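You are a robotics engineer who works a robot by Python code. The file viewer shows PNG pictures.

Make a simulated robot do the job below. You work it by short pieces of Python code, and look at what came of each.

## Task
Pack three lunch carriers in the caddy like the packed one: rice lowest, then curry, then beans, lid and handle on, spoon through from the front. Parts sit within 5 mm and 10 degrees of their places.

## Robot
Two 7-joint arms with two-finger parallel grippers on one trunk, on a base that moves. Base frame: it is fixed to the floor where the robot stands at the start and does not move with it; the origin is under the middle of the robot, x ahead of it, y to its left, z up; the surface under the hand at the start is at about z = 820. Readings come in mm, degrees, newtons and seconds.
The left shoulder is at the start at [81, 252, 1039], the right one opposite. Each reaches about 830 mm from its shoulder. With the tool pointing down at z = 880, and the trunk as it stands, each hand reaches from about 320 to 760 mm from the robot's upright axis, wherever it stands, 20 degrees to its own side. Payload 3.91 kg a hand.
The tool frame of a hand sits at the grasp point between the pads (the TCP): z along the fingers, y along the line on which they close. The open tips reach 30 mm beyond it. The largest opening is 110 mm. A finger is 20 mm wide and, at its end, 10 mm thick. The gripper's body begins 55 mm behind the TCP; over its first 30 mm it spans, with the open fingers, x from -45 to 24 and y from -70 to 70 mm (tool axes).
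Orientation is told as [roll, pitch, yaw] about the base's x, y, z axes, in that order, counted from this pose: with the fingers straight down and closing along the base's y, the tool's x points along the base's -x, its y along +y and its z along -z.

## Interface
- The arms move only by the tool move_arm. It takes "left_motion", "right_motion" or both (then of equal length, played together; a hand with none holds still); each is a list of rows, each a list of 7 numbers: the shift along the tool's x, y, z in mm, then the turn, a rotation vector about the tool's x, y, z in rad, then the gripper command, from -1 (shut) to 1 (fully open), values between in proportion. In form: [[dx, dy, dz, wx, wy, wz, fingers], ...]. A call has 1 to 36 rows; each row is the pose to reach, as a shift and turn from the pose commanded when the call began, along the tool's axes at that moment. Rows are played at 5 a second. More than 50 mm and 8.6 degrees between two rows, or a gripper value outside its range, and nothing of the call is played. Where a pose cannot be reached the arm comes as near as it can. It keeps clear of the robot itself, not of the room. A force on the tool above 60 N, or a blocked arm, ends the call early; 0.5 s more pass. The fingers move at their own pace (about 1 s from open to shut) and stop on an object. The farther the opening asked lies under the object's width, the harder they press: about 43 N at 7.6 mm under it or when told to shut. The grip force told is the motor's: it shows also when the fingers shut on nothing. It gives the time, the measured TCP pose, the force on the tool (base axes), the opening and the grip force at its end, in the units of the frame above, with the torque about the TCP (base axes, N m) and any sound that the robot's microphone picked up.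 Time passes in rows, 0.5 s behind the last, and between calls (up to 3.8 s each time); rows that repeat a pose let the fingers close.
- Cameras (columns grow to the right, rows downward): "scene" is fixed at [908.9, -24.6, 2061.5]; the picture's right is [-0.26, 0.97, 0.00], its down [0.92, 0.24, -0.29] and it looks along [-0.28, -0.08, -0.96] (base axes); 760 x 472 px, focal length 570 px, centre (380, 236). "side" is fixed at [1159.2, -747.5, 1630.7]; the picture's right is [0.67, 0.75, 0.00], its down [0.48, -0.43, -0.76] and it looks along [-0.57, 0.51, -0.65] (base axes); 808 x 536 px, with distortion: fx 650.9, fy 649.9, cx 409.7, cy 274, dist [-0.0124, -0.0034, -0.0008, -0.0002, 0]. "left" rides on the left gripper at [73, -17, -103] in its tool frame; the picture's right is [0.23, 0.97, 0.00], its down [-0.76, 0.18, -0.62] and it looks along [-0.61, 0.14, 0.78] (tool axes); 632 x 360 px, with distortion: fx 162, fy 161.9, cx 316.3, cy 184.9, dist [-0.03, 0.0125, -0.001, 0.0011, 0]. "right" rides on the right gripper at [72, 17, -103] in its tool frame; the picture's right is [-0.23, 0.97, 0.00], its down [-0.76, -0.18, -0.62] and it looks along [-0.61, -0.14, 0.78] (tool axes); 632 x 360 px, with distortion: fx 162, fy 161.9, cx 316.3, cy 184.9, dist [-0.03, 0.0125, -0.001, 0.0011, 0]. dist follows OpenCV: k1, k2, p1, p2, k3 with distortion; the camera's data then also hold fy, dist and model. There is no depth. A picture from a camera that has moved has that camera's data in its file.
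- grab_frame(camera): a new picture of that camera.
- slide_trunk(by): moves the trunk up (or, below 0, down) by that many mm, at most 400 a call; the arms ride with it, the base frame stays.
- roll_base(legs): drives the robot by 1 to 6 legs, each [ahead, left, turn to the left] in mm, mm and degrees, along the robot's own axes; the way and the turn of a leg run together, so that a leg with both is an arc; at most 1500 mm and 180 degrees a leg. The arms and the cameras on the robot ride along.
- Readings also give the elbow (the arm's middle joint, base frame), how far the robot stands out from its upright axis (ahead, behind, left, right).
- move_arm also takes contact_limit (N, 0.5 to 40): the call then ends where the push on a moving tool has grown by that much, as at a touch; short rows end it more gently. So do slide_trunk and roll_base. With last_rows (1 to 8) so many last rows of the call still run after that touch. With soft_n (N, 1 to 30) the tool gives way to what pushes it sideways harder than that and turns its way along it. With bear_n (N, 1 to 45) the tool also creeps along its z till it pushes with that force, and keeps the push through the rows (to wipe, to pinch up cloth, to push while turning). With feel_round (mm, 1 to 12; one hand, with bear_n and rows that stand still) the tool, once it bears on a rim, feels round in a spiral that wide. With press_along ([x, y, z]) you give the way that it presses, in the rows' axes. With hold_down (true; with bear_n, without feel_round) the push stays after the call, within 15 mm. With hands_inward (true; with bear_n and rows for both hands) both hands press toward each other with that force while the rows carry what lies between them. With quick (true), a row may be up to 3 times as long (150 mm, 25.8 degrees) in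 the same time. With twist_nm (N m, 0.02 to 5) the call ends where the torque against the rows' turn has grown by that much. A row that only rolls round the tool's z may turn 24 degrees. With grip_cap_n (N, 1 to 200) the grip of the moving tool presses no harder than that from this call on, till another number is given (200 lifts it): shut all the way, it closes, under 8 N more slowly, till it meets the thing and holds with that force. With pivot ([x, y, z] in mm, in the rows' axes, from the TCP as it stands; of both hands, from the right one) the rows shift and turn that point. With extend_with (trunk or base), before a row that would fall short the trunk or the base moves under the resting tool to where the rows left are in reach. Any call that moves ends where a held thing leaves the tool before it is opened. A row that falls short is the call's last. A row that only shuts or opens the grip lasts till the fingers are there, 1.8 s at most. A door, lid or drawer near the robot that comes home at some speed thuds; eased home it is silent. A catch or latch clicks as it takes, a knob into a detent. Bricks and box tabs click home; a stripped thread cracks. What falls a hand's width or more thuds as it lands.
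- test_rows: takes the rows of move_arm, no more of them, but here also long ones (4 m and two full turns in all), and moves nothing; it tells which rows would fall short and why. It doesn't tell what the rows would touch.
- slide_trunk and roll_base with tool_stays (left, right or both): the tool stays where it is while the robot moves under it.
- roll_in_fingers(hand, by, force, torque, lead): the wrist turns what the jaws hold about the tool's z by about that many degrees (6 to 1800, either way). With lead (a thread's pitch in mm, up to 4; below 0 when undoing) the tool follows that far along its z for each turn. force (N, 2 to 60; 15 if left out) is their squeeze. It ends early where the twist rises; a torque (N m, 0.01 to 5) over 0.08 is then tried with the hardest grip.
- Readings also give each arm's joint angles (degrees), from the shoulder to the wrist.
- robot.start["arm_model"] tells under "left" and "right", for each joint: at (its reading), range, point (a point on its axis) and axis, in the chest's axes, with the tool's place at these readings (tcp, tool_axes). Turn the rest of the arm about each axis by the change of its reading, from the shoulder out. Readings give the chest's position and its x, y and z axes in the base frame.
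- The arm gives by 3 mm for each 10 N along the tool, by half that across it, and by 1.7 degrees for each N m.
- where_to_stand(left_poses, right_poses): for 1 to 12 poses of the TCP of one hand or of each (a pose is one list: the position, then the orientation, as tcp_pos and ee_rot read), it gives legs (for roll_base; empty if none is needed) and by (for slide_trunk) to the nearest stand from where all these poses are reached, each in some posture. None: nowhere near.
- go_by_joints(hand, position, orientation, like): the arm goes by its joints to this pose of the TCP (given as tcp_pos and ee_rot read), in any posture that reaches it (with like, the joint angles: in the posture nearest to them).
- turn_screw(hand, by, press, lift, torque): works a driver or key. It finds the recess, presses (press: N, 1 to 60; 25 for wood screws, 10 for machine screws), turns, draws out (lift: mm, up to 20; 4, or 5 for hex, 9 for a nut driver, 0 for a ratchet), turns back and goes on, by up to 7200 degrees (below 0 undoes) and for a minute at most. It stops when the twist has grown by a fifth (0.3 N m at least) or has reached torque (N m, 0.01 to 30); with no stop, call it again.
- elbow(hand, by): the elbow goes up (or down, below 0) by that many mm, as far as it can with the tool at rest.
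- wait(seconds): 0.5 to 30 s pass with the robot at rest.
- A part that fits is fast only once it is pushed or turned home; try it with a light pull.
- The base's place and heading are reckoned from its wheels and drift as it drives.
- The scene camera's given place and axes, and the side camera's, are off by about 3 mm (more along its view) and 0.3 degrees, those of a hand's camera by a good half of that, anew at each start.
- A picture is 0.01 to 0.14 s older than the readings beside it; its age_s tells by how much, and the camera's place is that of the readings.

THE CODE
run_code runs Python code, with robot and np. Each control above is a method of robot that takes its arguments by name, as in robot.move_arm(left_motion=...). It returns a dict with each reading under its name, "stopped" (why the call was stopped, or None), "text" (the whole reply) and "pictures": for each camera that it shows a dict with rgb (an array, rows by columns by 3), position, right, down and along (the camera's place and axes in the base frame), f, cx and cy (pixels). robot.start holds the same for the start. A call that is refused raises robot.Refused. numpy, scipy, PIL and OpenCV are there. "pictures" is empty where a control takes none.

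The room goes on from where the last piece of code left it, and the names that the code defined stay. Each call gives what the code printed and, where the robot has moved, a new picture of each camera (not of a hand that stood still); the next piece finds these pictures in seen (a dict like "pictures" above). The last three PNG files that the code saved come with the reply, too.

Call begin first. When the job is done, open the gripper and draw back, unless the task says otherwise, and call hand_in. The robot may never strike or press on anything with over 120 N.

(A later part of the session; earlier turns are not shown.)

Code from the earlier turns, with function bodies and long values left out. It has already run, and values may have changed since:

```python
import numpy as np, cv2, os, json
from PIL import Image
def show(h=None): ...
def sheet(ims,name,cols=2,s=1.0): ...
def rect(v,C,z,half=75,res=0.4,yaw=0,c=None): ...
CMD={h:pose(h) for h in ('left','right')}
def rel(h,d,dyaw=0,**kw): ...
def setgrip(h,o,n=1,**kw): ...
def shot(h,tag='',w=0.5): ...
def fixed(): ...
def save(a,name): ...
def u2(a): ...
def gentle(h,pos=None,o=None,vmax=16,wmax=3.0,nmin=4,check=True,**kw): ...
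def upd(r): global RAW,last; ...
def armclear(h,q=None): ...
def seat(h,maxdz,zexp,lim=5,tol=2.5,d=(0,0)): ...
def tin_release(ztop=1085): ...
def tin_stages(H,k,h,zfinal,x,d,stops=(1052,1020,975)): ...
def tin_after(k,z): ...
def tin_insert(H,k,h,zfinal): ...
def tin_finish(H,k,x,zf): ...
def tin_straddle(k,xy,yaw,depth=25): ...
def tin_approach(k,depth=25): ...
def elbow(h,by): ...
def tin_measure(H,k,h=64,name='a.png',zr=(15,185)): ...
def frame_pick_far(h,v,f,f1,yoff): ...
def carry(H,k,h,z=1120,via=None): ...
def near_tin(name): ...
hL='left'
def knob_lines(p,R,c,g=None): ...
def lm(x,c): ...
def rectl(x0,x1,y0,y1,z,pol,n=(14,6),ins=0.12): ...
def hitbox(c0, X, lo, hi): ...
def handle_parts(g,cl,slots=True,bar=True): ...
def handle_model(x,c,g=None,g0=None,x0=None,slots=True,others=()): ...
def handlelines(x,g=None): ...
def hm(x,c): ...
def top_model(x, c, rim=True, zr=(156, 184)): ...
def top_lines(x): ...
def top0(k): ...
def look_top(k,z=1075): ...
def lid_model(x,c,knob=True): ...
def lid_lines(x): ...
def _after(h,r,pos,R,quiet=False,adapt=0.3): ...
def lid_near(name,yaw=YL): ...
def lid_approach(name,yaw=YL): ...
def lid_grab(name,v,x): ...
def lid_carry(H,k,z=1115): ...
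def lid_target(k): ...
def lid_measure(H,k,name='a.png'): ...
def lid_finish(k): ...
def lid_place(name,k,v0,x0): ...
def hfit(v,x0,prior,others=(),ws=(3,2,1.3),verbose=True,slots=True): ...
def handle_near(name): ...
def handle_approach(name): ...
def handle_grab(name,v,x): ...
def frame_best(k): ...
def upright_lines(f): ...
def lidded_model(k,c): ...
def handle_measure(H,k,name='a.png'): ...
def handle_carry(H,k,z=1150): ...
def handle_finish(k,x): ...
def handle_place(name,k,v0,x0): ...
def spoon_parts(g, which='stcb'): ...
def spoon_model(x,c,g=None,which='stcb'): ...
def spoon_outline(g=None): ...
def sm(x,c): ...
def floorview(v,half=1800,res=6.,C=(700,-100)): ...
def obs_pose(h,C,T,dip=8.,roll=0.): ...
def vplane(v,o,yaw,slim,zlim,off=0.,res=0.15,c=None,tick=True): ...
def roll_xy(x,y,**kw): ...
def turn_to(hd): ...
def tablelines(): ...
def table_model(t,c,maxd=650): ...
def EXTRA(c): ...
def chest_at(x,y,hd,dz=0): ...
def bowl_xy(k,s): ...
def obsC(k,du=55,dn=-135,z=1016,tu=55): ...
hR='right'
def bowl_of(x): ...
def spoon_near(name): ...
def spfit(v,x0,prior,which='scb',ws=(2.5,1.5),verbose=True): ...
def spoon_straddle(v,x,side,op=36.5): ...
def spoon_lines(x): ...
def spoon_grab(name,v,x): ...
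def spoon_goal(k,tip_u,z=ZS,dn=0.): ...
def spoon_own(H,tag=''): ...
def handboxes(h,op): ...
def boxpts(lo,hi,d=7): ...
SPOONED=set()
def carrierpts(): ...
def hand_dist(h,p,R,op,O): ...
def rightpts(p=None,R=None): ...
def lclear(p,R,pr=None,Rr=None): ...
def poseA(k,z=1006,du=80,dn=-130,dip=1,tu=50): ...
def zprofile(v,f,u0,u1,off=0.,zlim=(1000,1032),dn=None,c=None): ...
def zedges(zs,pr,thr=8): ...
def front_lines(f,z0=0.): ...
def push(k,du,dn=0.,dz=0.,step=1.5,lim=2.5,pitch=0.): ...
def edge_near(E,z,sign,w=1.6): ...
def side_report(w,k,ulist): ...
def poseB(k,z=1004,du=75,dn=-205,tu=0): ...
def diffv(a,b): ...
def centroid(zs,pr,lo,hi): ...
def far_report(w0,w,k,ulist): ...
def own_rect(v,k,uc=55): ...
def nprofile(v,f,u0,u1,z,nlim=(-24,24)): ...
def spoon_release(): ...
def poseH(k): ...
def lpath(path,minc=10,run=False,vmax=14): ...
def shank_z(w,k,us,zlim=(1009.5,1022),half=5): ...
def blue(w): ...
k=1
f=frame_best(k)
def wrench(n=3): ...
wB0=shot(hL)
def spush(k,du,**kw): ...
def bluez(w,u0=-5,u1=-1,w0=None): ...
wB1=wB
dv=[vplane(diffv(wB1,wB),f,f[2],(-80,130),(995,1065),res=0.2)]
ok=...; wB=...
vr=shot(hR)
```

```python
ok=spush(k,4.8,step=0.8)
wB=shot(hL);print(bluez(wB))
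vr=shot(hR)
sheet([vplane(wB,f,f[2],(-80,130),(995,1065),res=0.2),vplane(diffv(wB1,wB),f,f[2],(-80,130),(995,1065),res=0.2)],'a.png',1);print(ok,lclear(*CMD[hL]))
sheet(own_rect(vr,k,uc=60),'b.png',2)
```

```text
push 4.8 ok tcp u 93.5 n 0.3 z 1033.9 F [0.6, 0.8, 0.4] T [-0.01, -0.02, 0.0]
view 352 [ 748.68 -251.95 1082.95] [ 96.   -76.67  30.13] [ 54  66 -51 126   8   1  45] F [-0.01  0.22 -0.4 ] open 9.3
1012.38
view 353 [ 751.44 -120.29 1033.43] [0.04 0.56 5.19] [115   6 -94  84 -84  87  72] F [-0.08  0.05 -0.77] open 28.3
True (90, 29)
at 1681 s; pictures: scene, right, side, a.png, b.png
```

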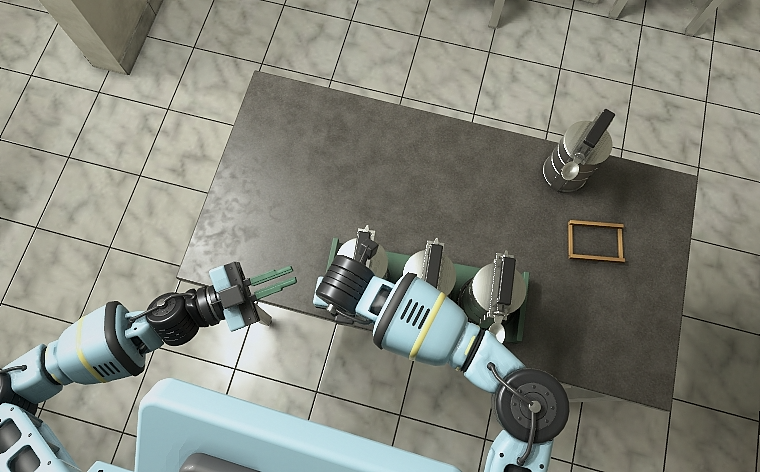

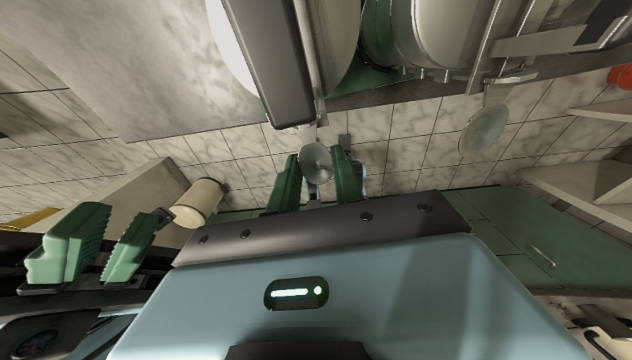

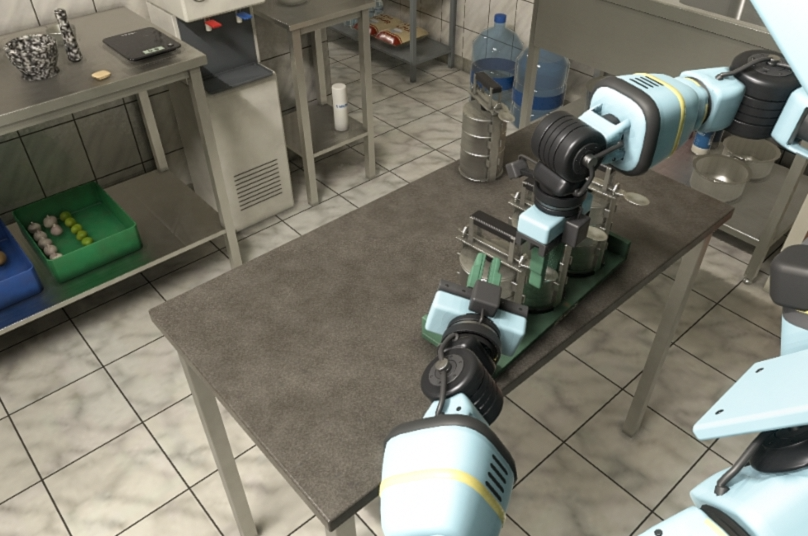

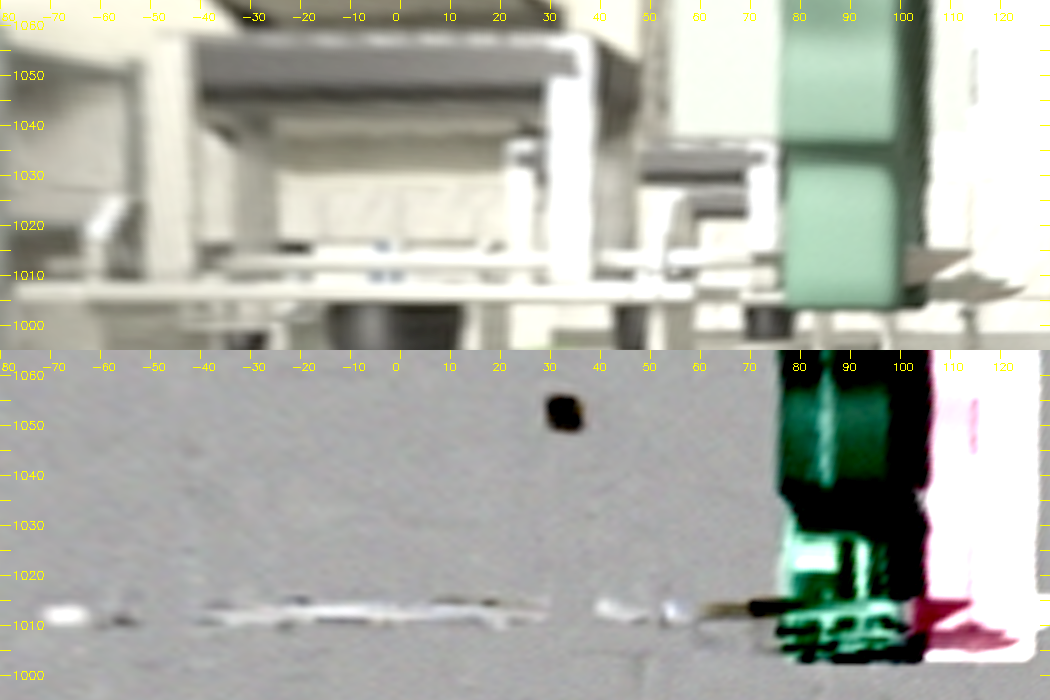

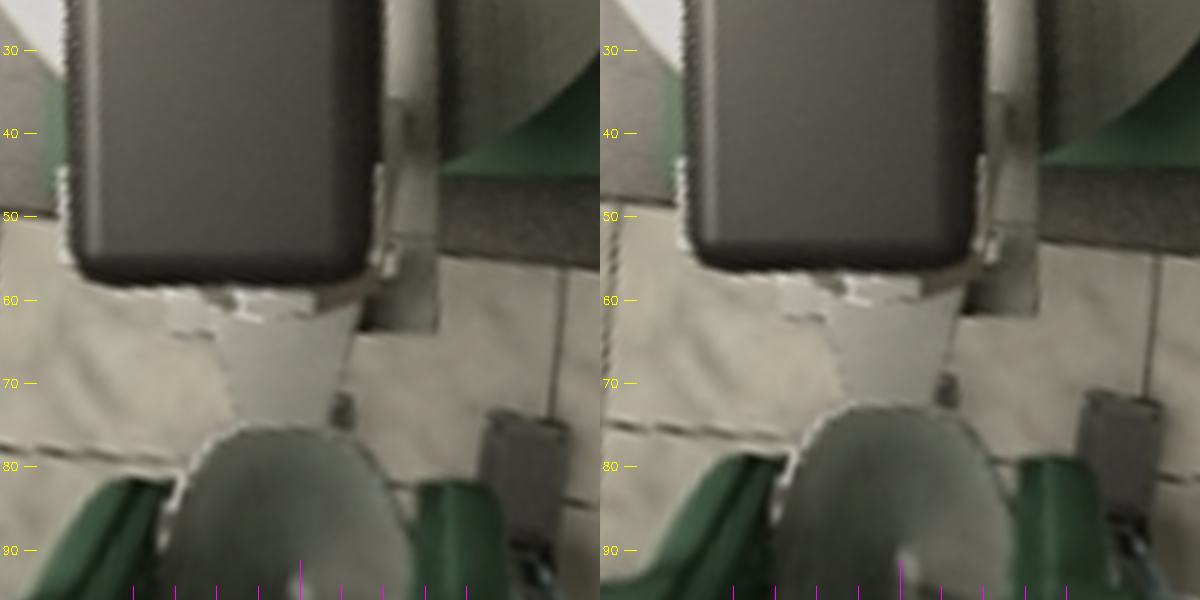

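```python
vr=spoon_release();SPOONED.add(k)
wB=shot(hL);print(bluez(wB))
rel(hR,[0,0,85],step=12)
vr=shot(hR)
sheet([vplane(wB,f,f[2],(-80,130),(995,1065),res=0.2),vplane(diffv(wB1,wB),f,f[2],(-80,130),(995,1065),res=0.2)],'a.png',1);print(lclear(*CMD[hL]))
save(cv2.resize(vr['rgb'],None,fx=2,fy=2,interpolation=cv2.INTER_CUBIC),'b.png')
```

```text
view 354 [ 751.57 -118.87 1056.19] [-0.06  0.4   5.18] [117   6 -93  84 -82  89  72] F [-0.36  0.34 -0.24] open 44.1
view 355 [ 748.76 -251.95 1082.95] [ 96.   -76.67  30.13] [ 54  66 -51 126   8   1  45] F [ 0.19 -0.02 -0.08] open 9.3
1011.36
view 356 [ 752.59 -120.14 1141.66] [-0.03  0.46  5.13] [124   5 -87  80 -76  96  70] F [-0.25 -0.11  0.15] open 44.1
(90, 66)
at 1689 s; pictures: scene, right, side, a.png, b.png
```

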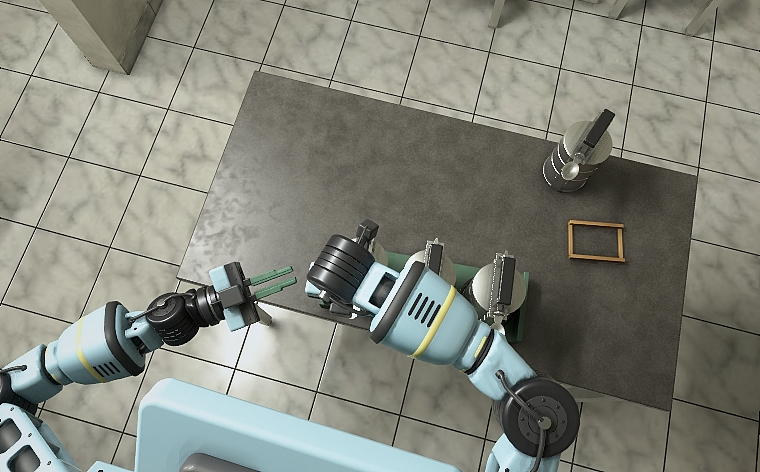

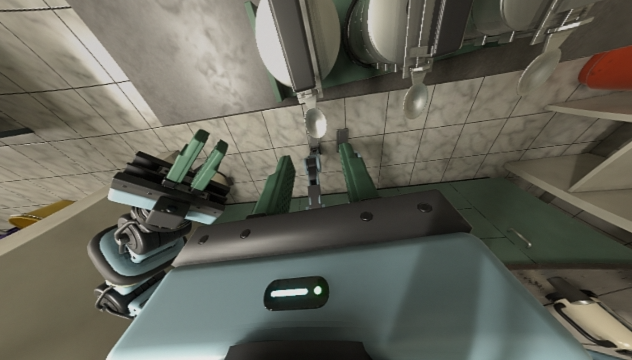

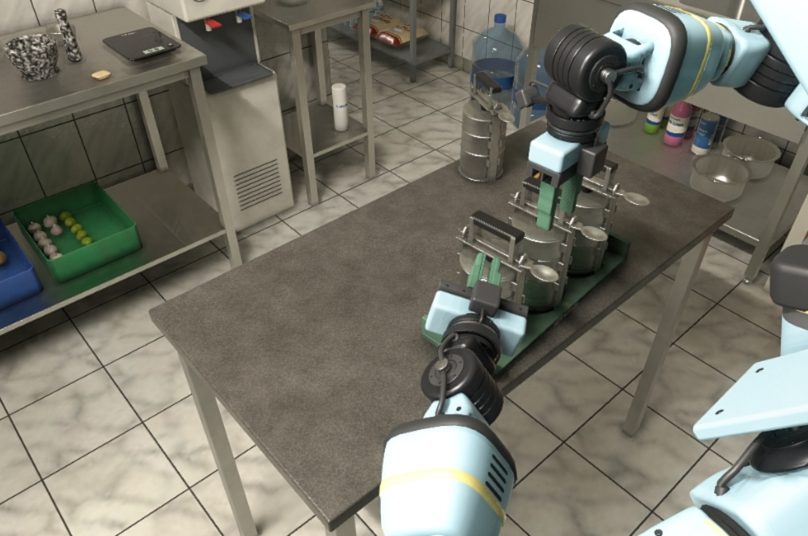

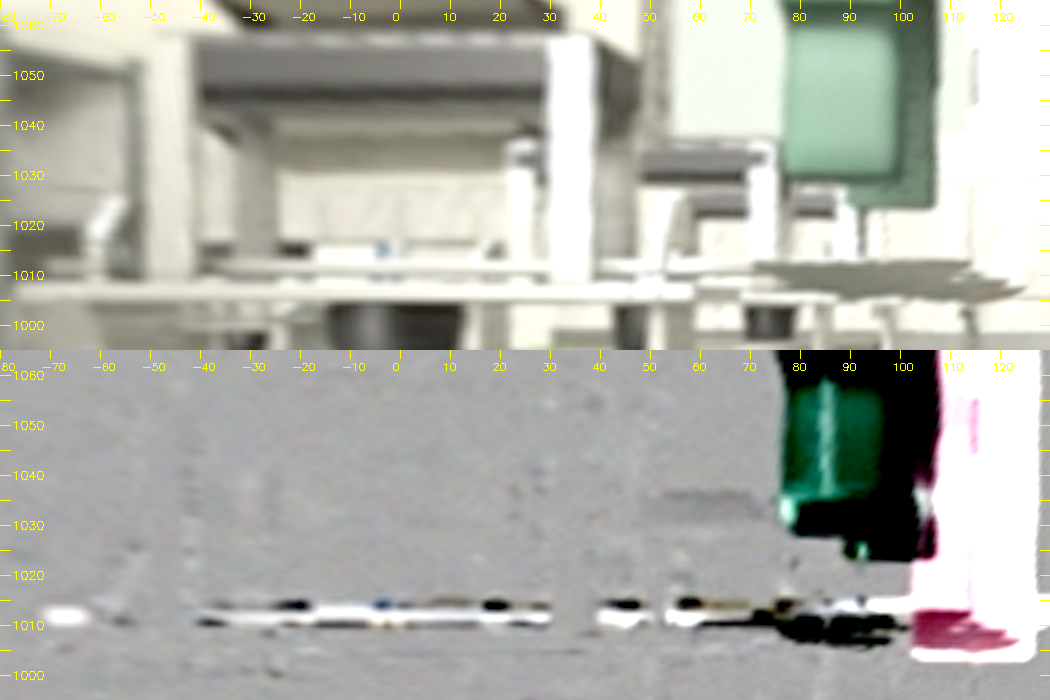

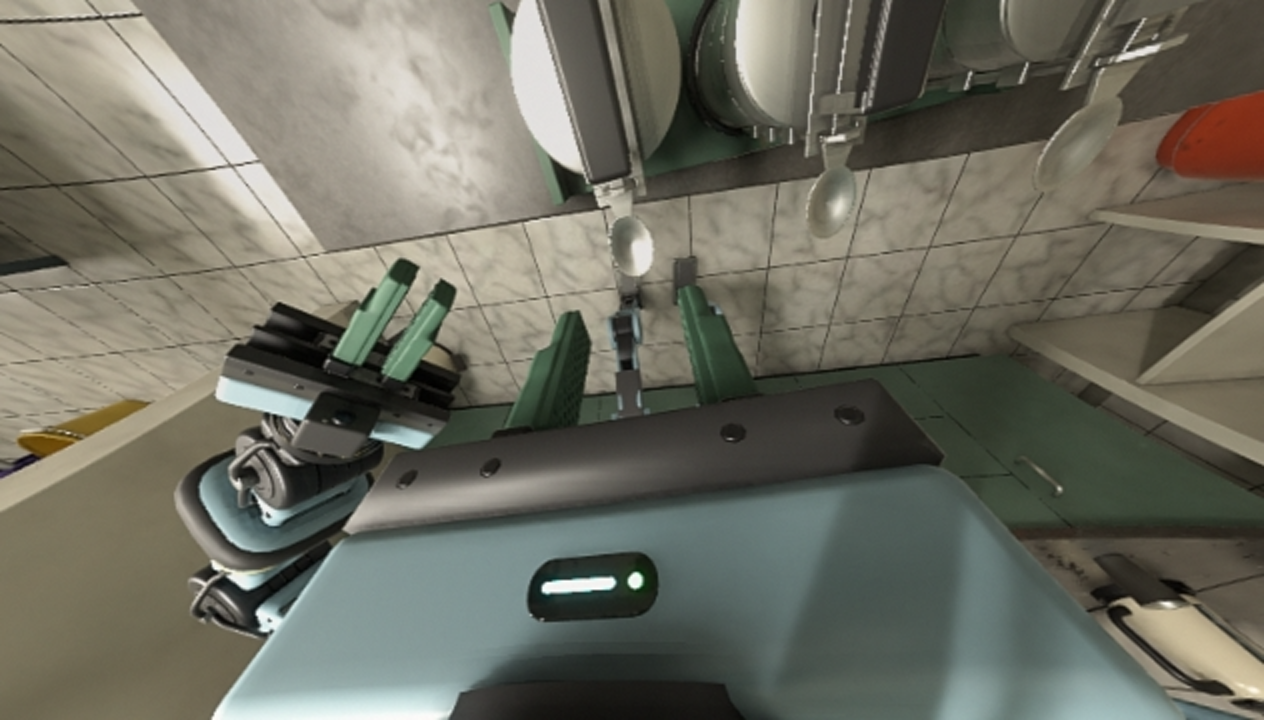

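```python
chk={}
for kk in (1,2,3):
    ff=frame_best(kk);P_=ff[:2]+12*u2(ff[2])+28*u2(ff[2]+90)
    gentle(hR,[P_[0],P_[1],1142],[0,0,ff[2]],vmax=20);chk[kk]=shot(hR)
print(lclear(*CMD[hL]),armclear(hR))
ims=[]
for kk in (1,2,3):
    ff=frame_best(kk);a=rect(chk[kk],ff[:2]+20*u2(ff[2]),1013.5,half=110,res=0.25,yaw=ff[2])[:,200:680].copy()
    for x in range(-80,130,10): cv2.putText(a,str(x),(2,int(440+(x-20)/0.25)+4),0,0.4,(255,255,0),1);cv2.line(a,(28,int(440+(x-20)/0.25)),(40,int(440+(x-20)/0.25)),(255,255,0),1)
    ims.append(a)
sheet(ims,'a.png',3)
```

```text
view 357 [ 668.34 -100.19 1141.06] [-0.04  0.14  5.23] [122   0 -89  57 -79  98  52] F [-0.07  0.3  -0.39] open 44.1
view 358 [ 658.58   33.68 1141.21] [-0.11  0.03  4.73] [122  20 -90  71 -80  98  47] F [-0.14 -0.07 -0.03] open 44.1
view 359 [ 648.1   168.62 1141.52] [-0.1   0.03  4.7 ] [122  35 -90  73 -82 100  34] F [ 0.32  0.35 -0.13] open 44.1
(90, 343) 195.15735604127053
at 1698 s; pictures: scene, right, side, a.png
```

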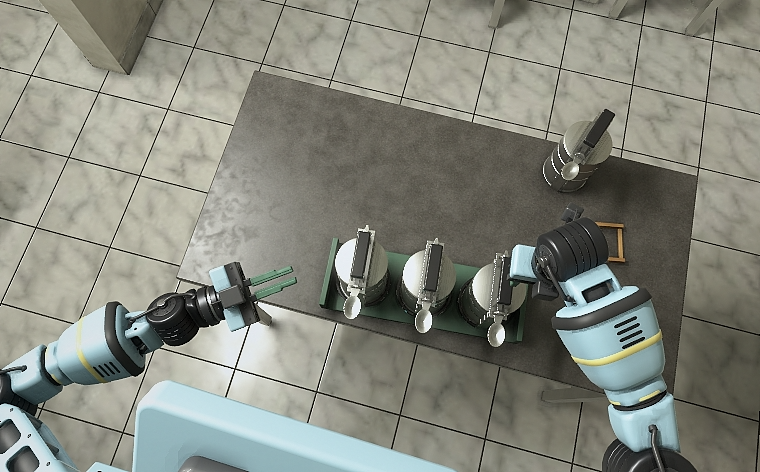

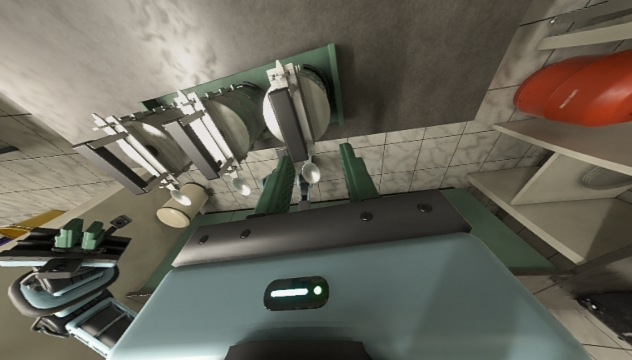

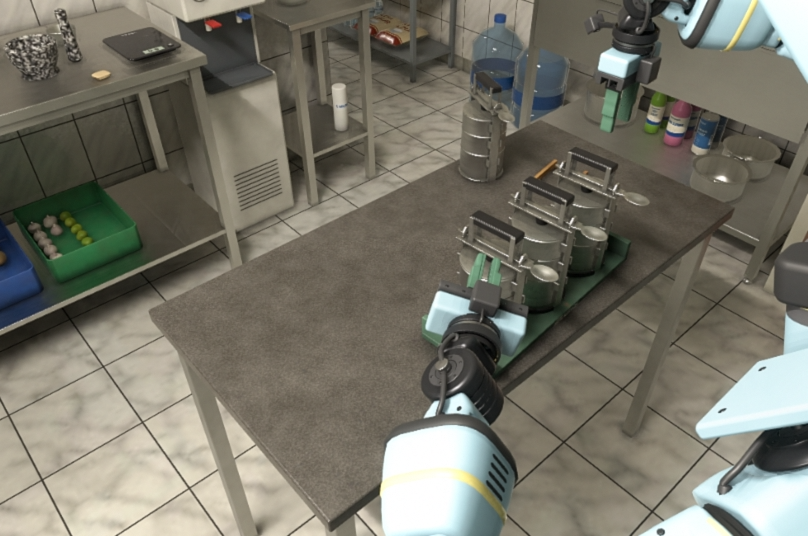

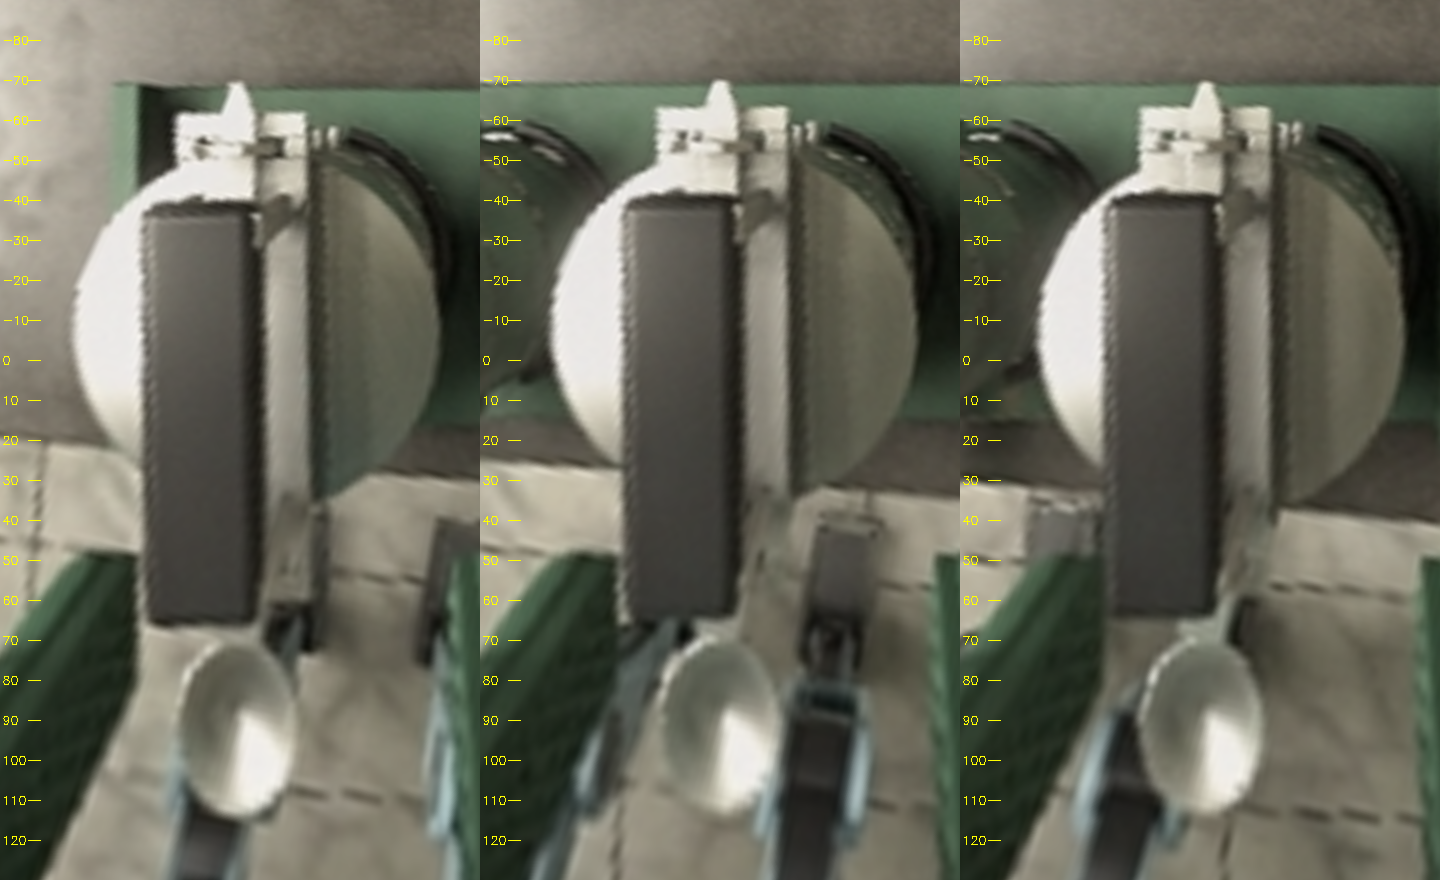

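```python
gentle(hR,[780,170,1180],vmax=25)
lpath([(CMD[hL][0]+[15,-30,110],CMD[hL][1])],run=True,vmax=20)
setgrip(hR,110,3,grip_cap_n=200);setgrip(hL,110,3)
show()
roll_xy(1340,-87)
upd(robot.wait(seconds=3));show()
fs=fixed()
print(robot.start['pictures'].keys())
def up(a,b,s): return np.array(Image.fromarray(a).crop(b).resize((int((b[2]-b[0])*s),int((b[3]-b[1])*s)),Image.BICUBIC))
save(up(fs[1]['rgb'],(400,50,680,390),3.6),'a.png')
st=robot.start['pictures']
sheet([up(st['scene']['rgb'],(300,90,660,370),2.2),up(fs[0]['rgb'],(300,90,660,370),2.2)],'b.png',2)
```

```text
clear [[101, 345]]
left pos [ 764.21 -281.65 1191.4 ] rot [ 95.8  -76.8   30.39] F [ 0.3 -0.9 -0.2] T [0.01, 0.01, 0.02] open 109.6 gf 0.0 q [94, 80, -76, 132, 18, 1, 56]
right pos [ 780.97  171.75 1179.8 ] rot [-0.1   0.1   4.69] F [-0.2 -1.1  0.1] T [-0.02, -0.01, 0.02] open 109.8 gf 0.1 q [130, 50, -87, 106, -72, 104, 52]
base [1337.93  -89.32  179.09] stopped None out [546.0, 280.0, 644.0, 558.0]
left pos [ 878.61 -281.46 1192.5 ] rot [ 95.8  -76.8   30.29] F [ 0.9 -0.6  0.2] T [-0.04, 0.02, 0.02] open 109.6 gf 0.0 q [94, 80, -76, 132, 18, 1, 56]
right pos [ 896.37  171.44 1181.  ] rot [-0.1   0.1   4.59] F [ 0.2 -0.1  0. ] T [-0.01, -0.06, -0.02] open 109.8 gf 0.2 q [129, 50, -87, 106, -72, 104, 53]
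dict_keys(['scene', 'right', 'left', 'side'])
at 1710 s; pictures: scene, right, left, side, a.png, b.png
```

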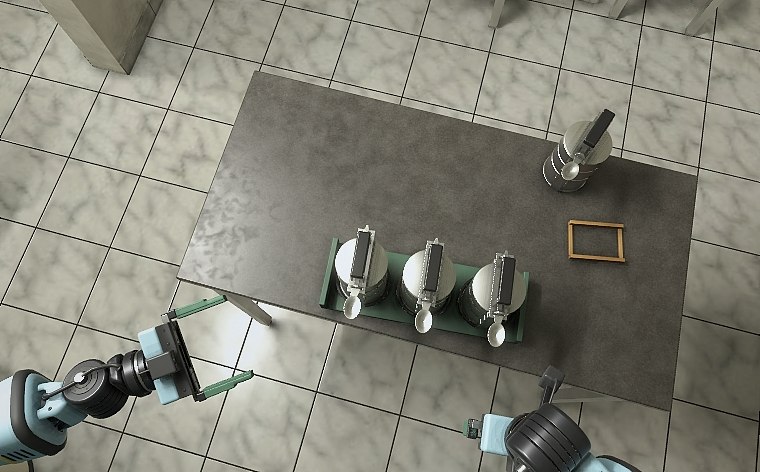

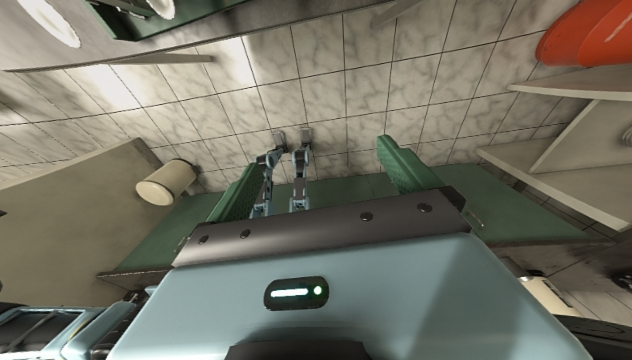

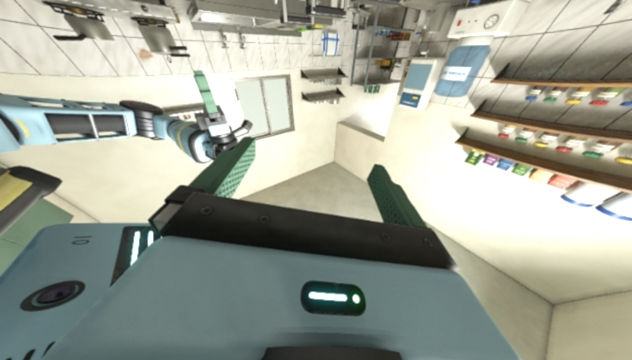

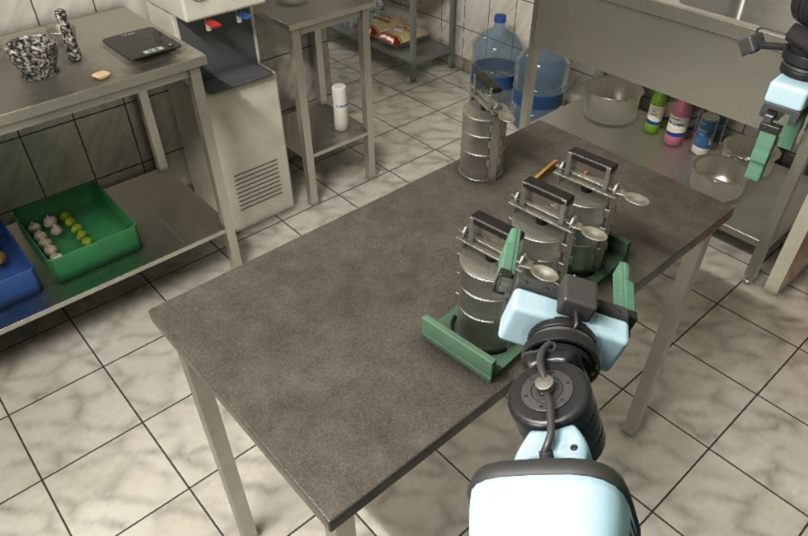

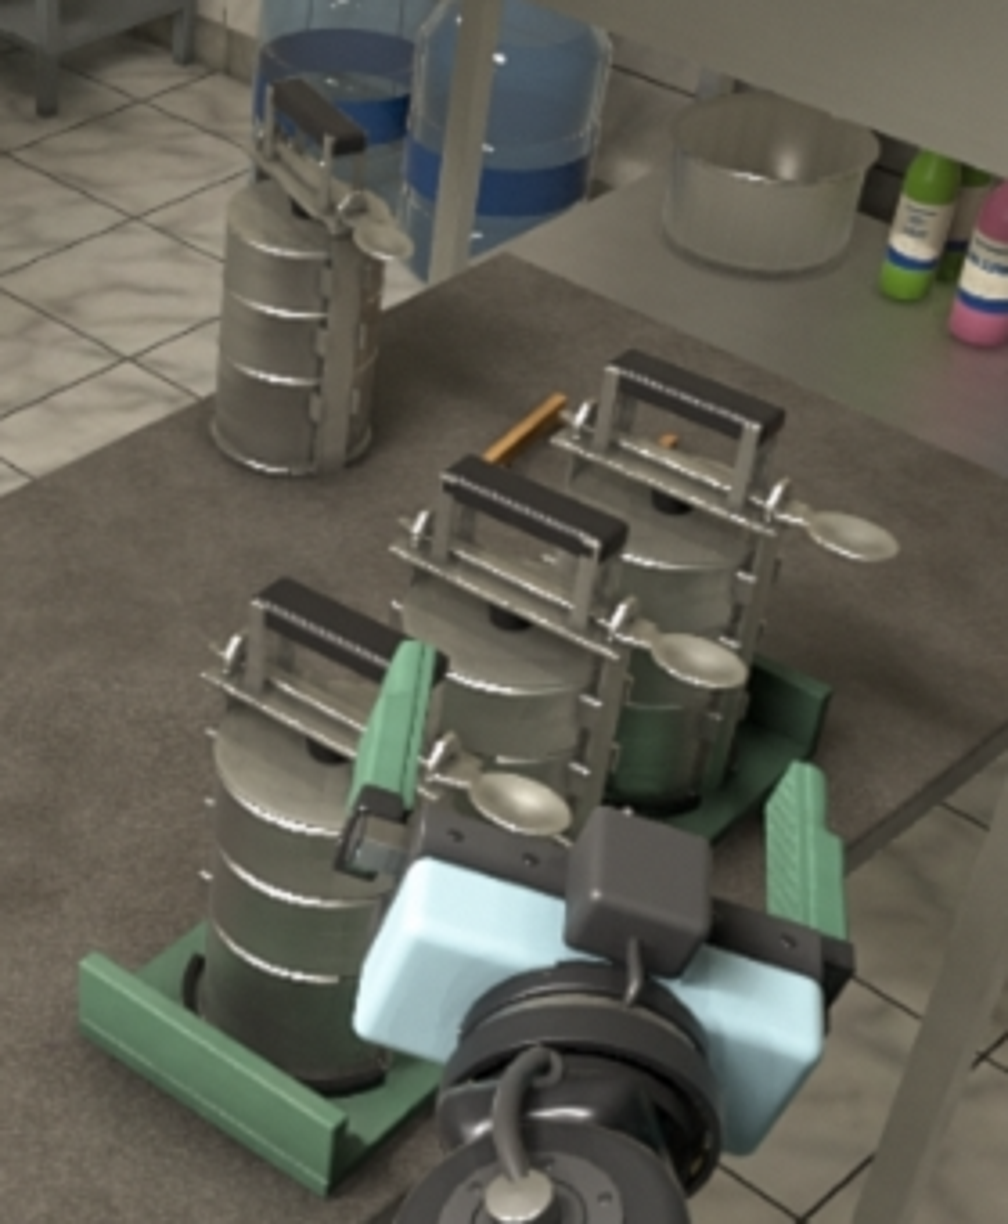

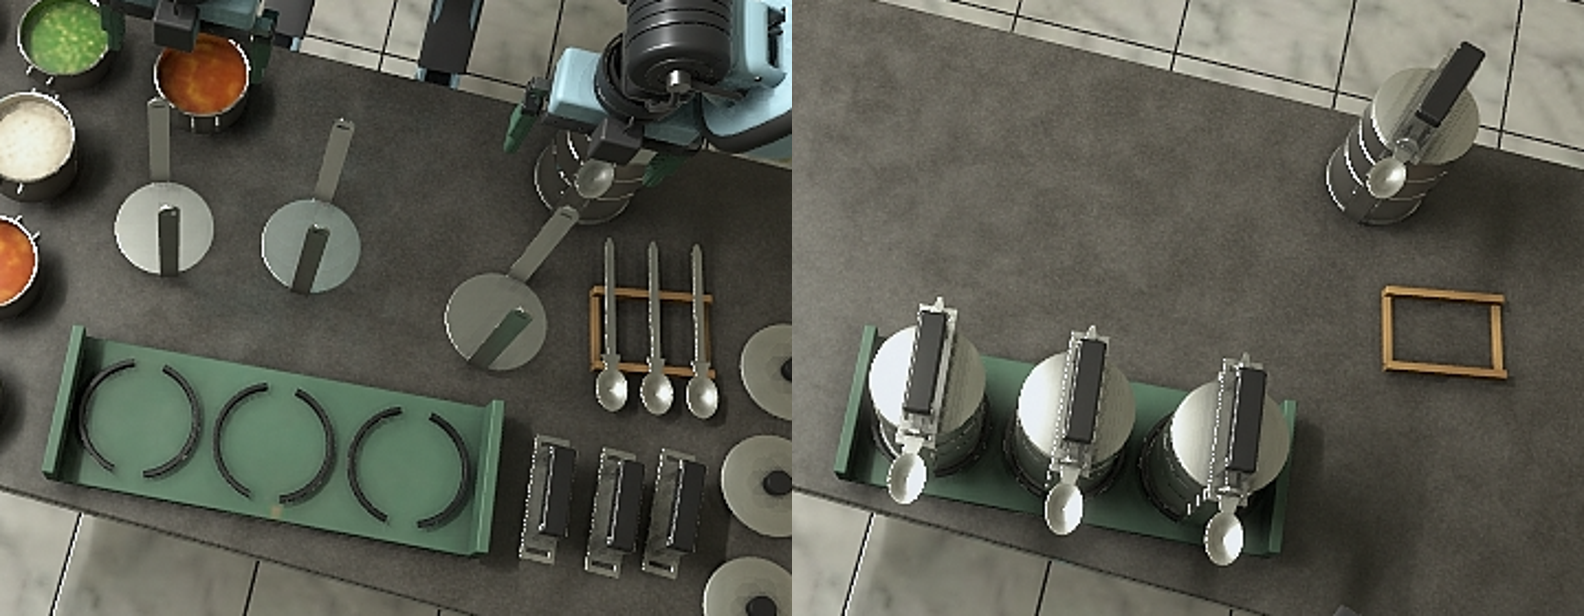

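Request:
hand_in()

```text
Handed in.
```

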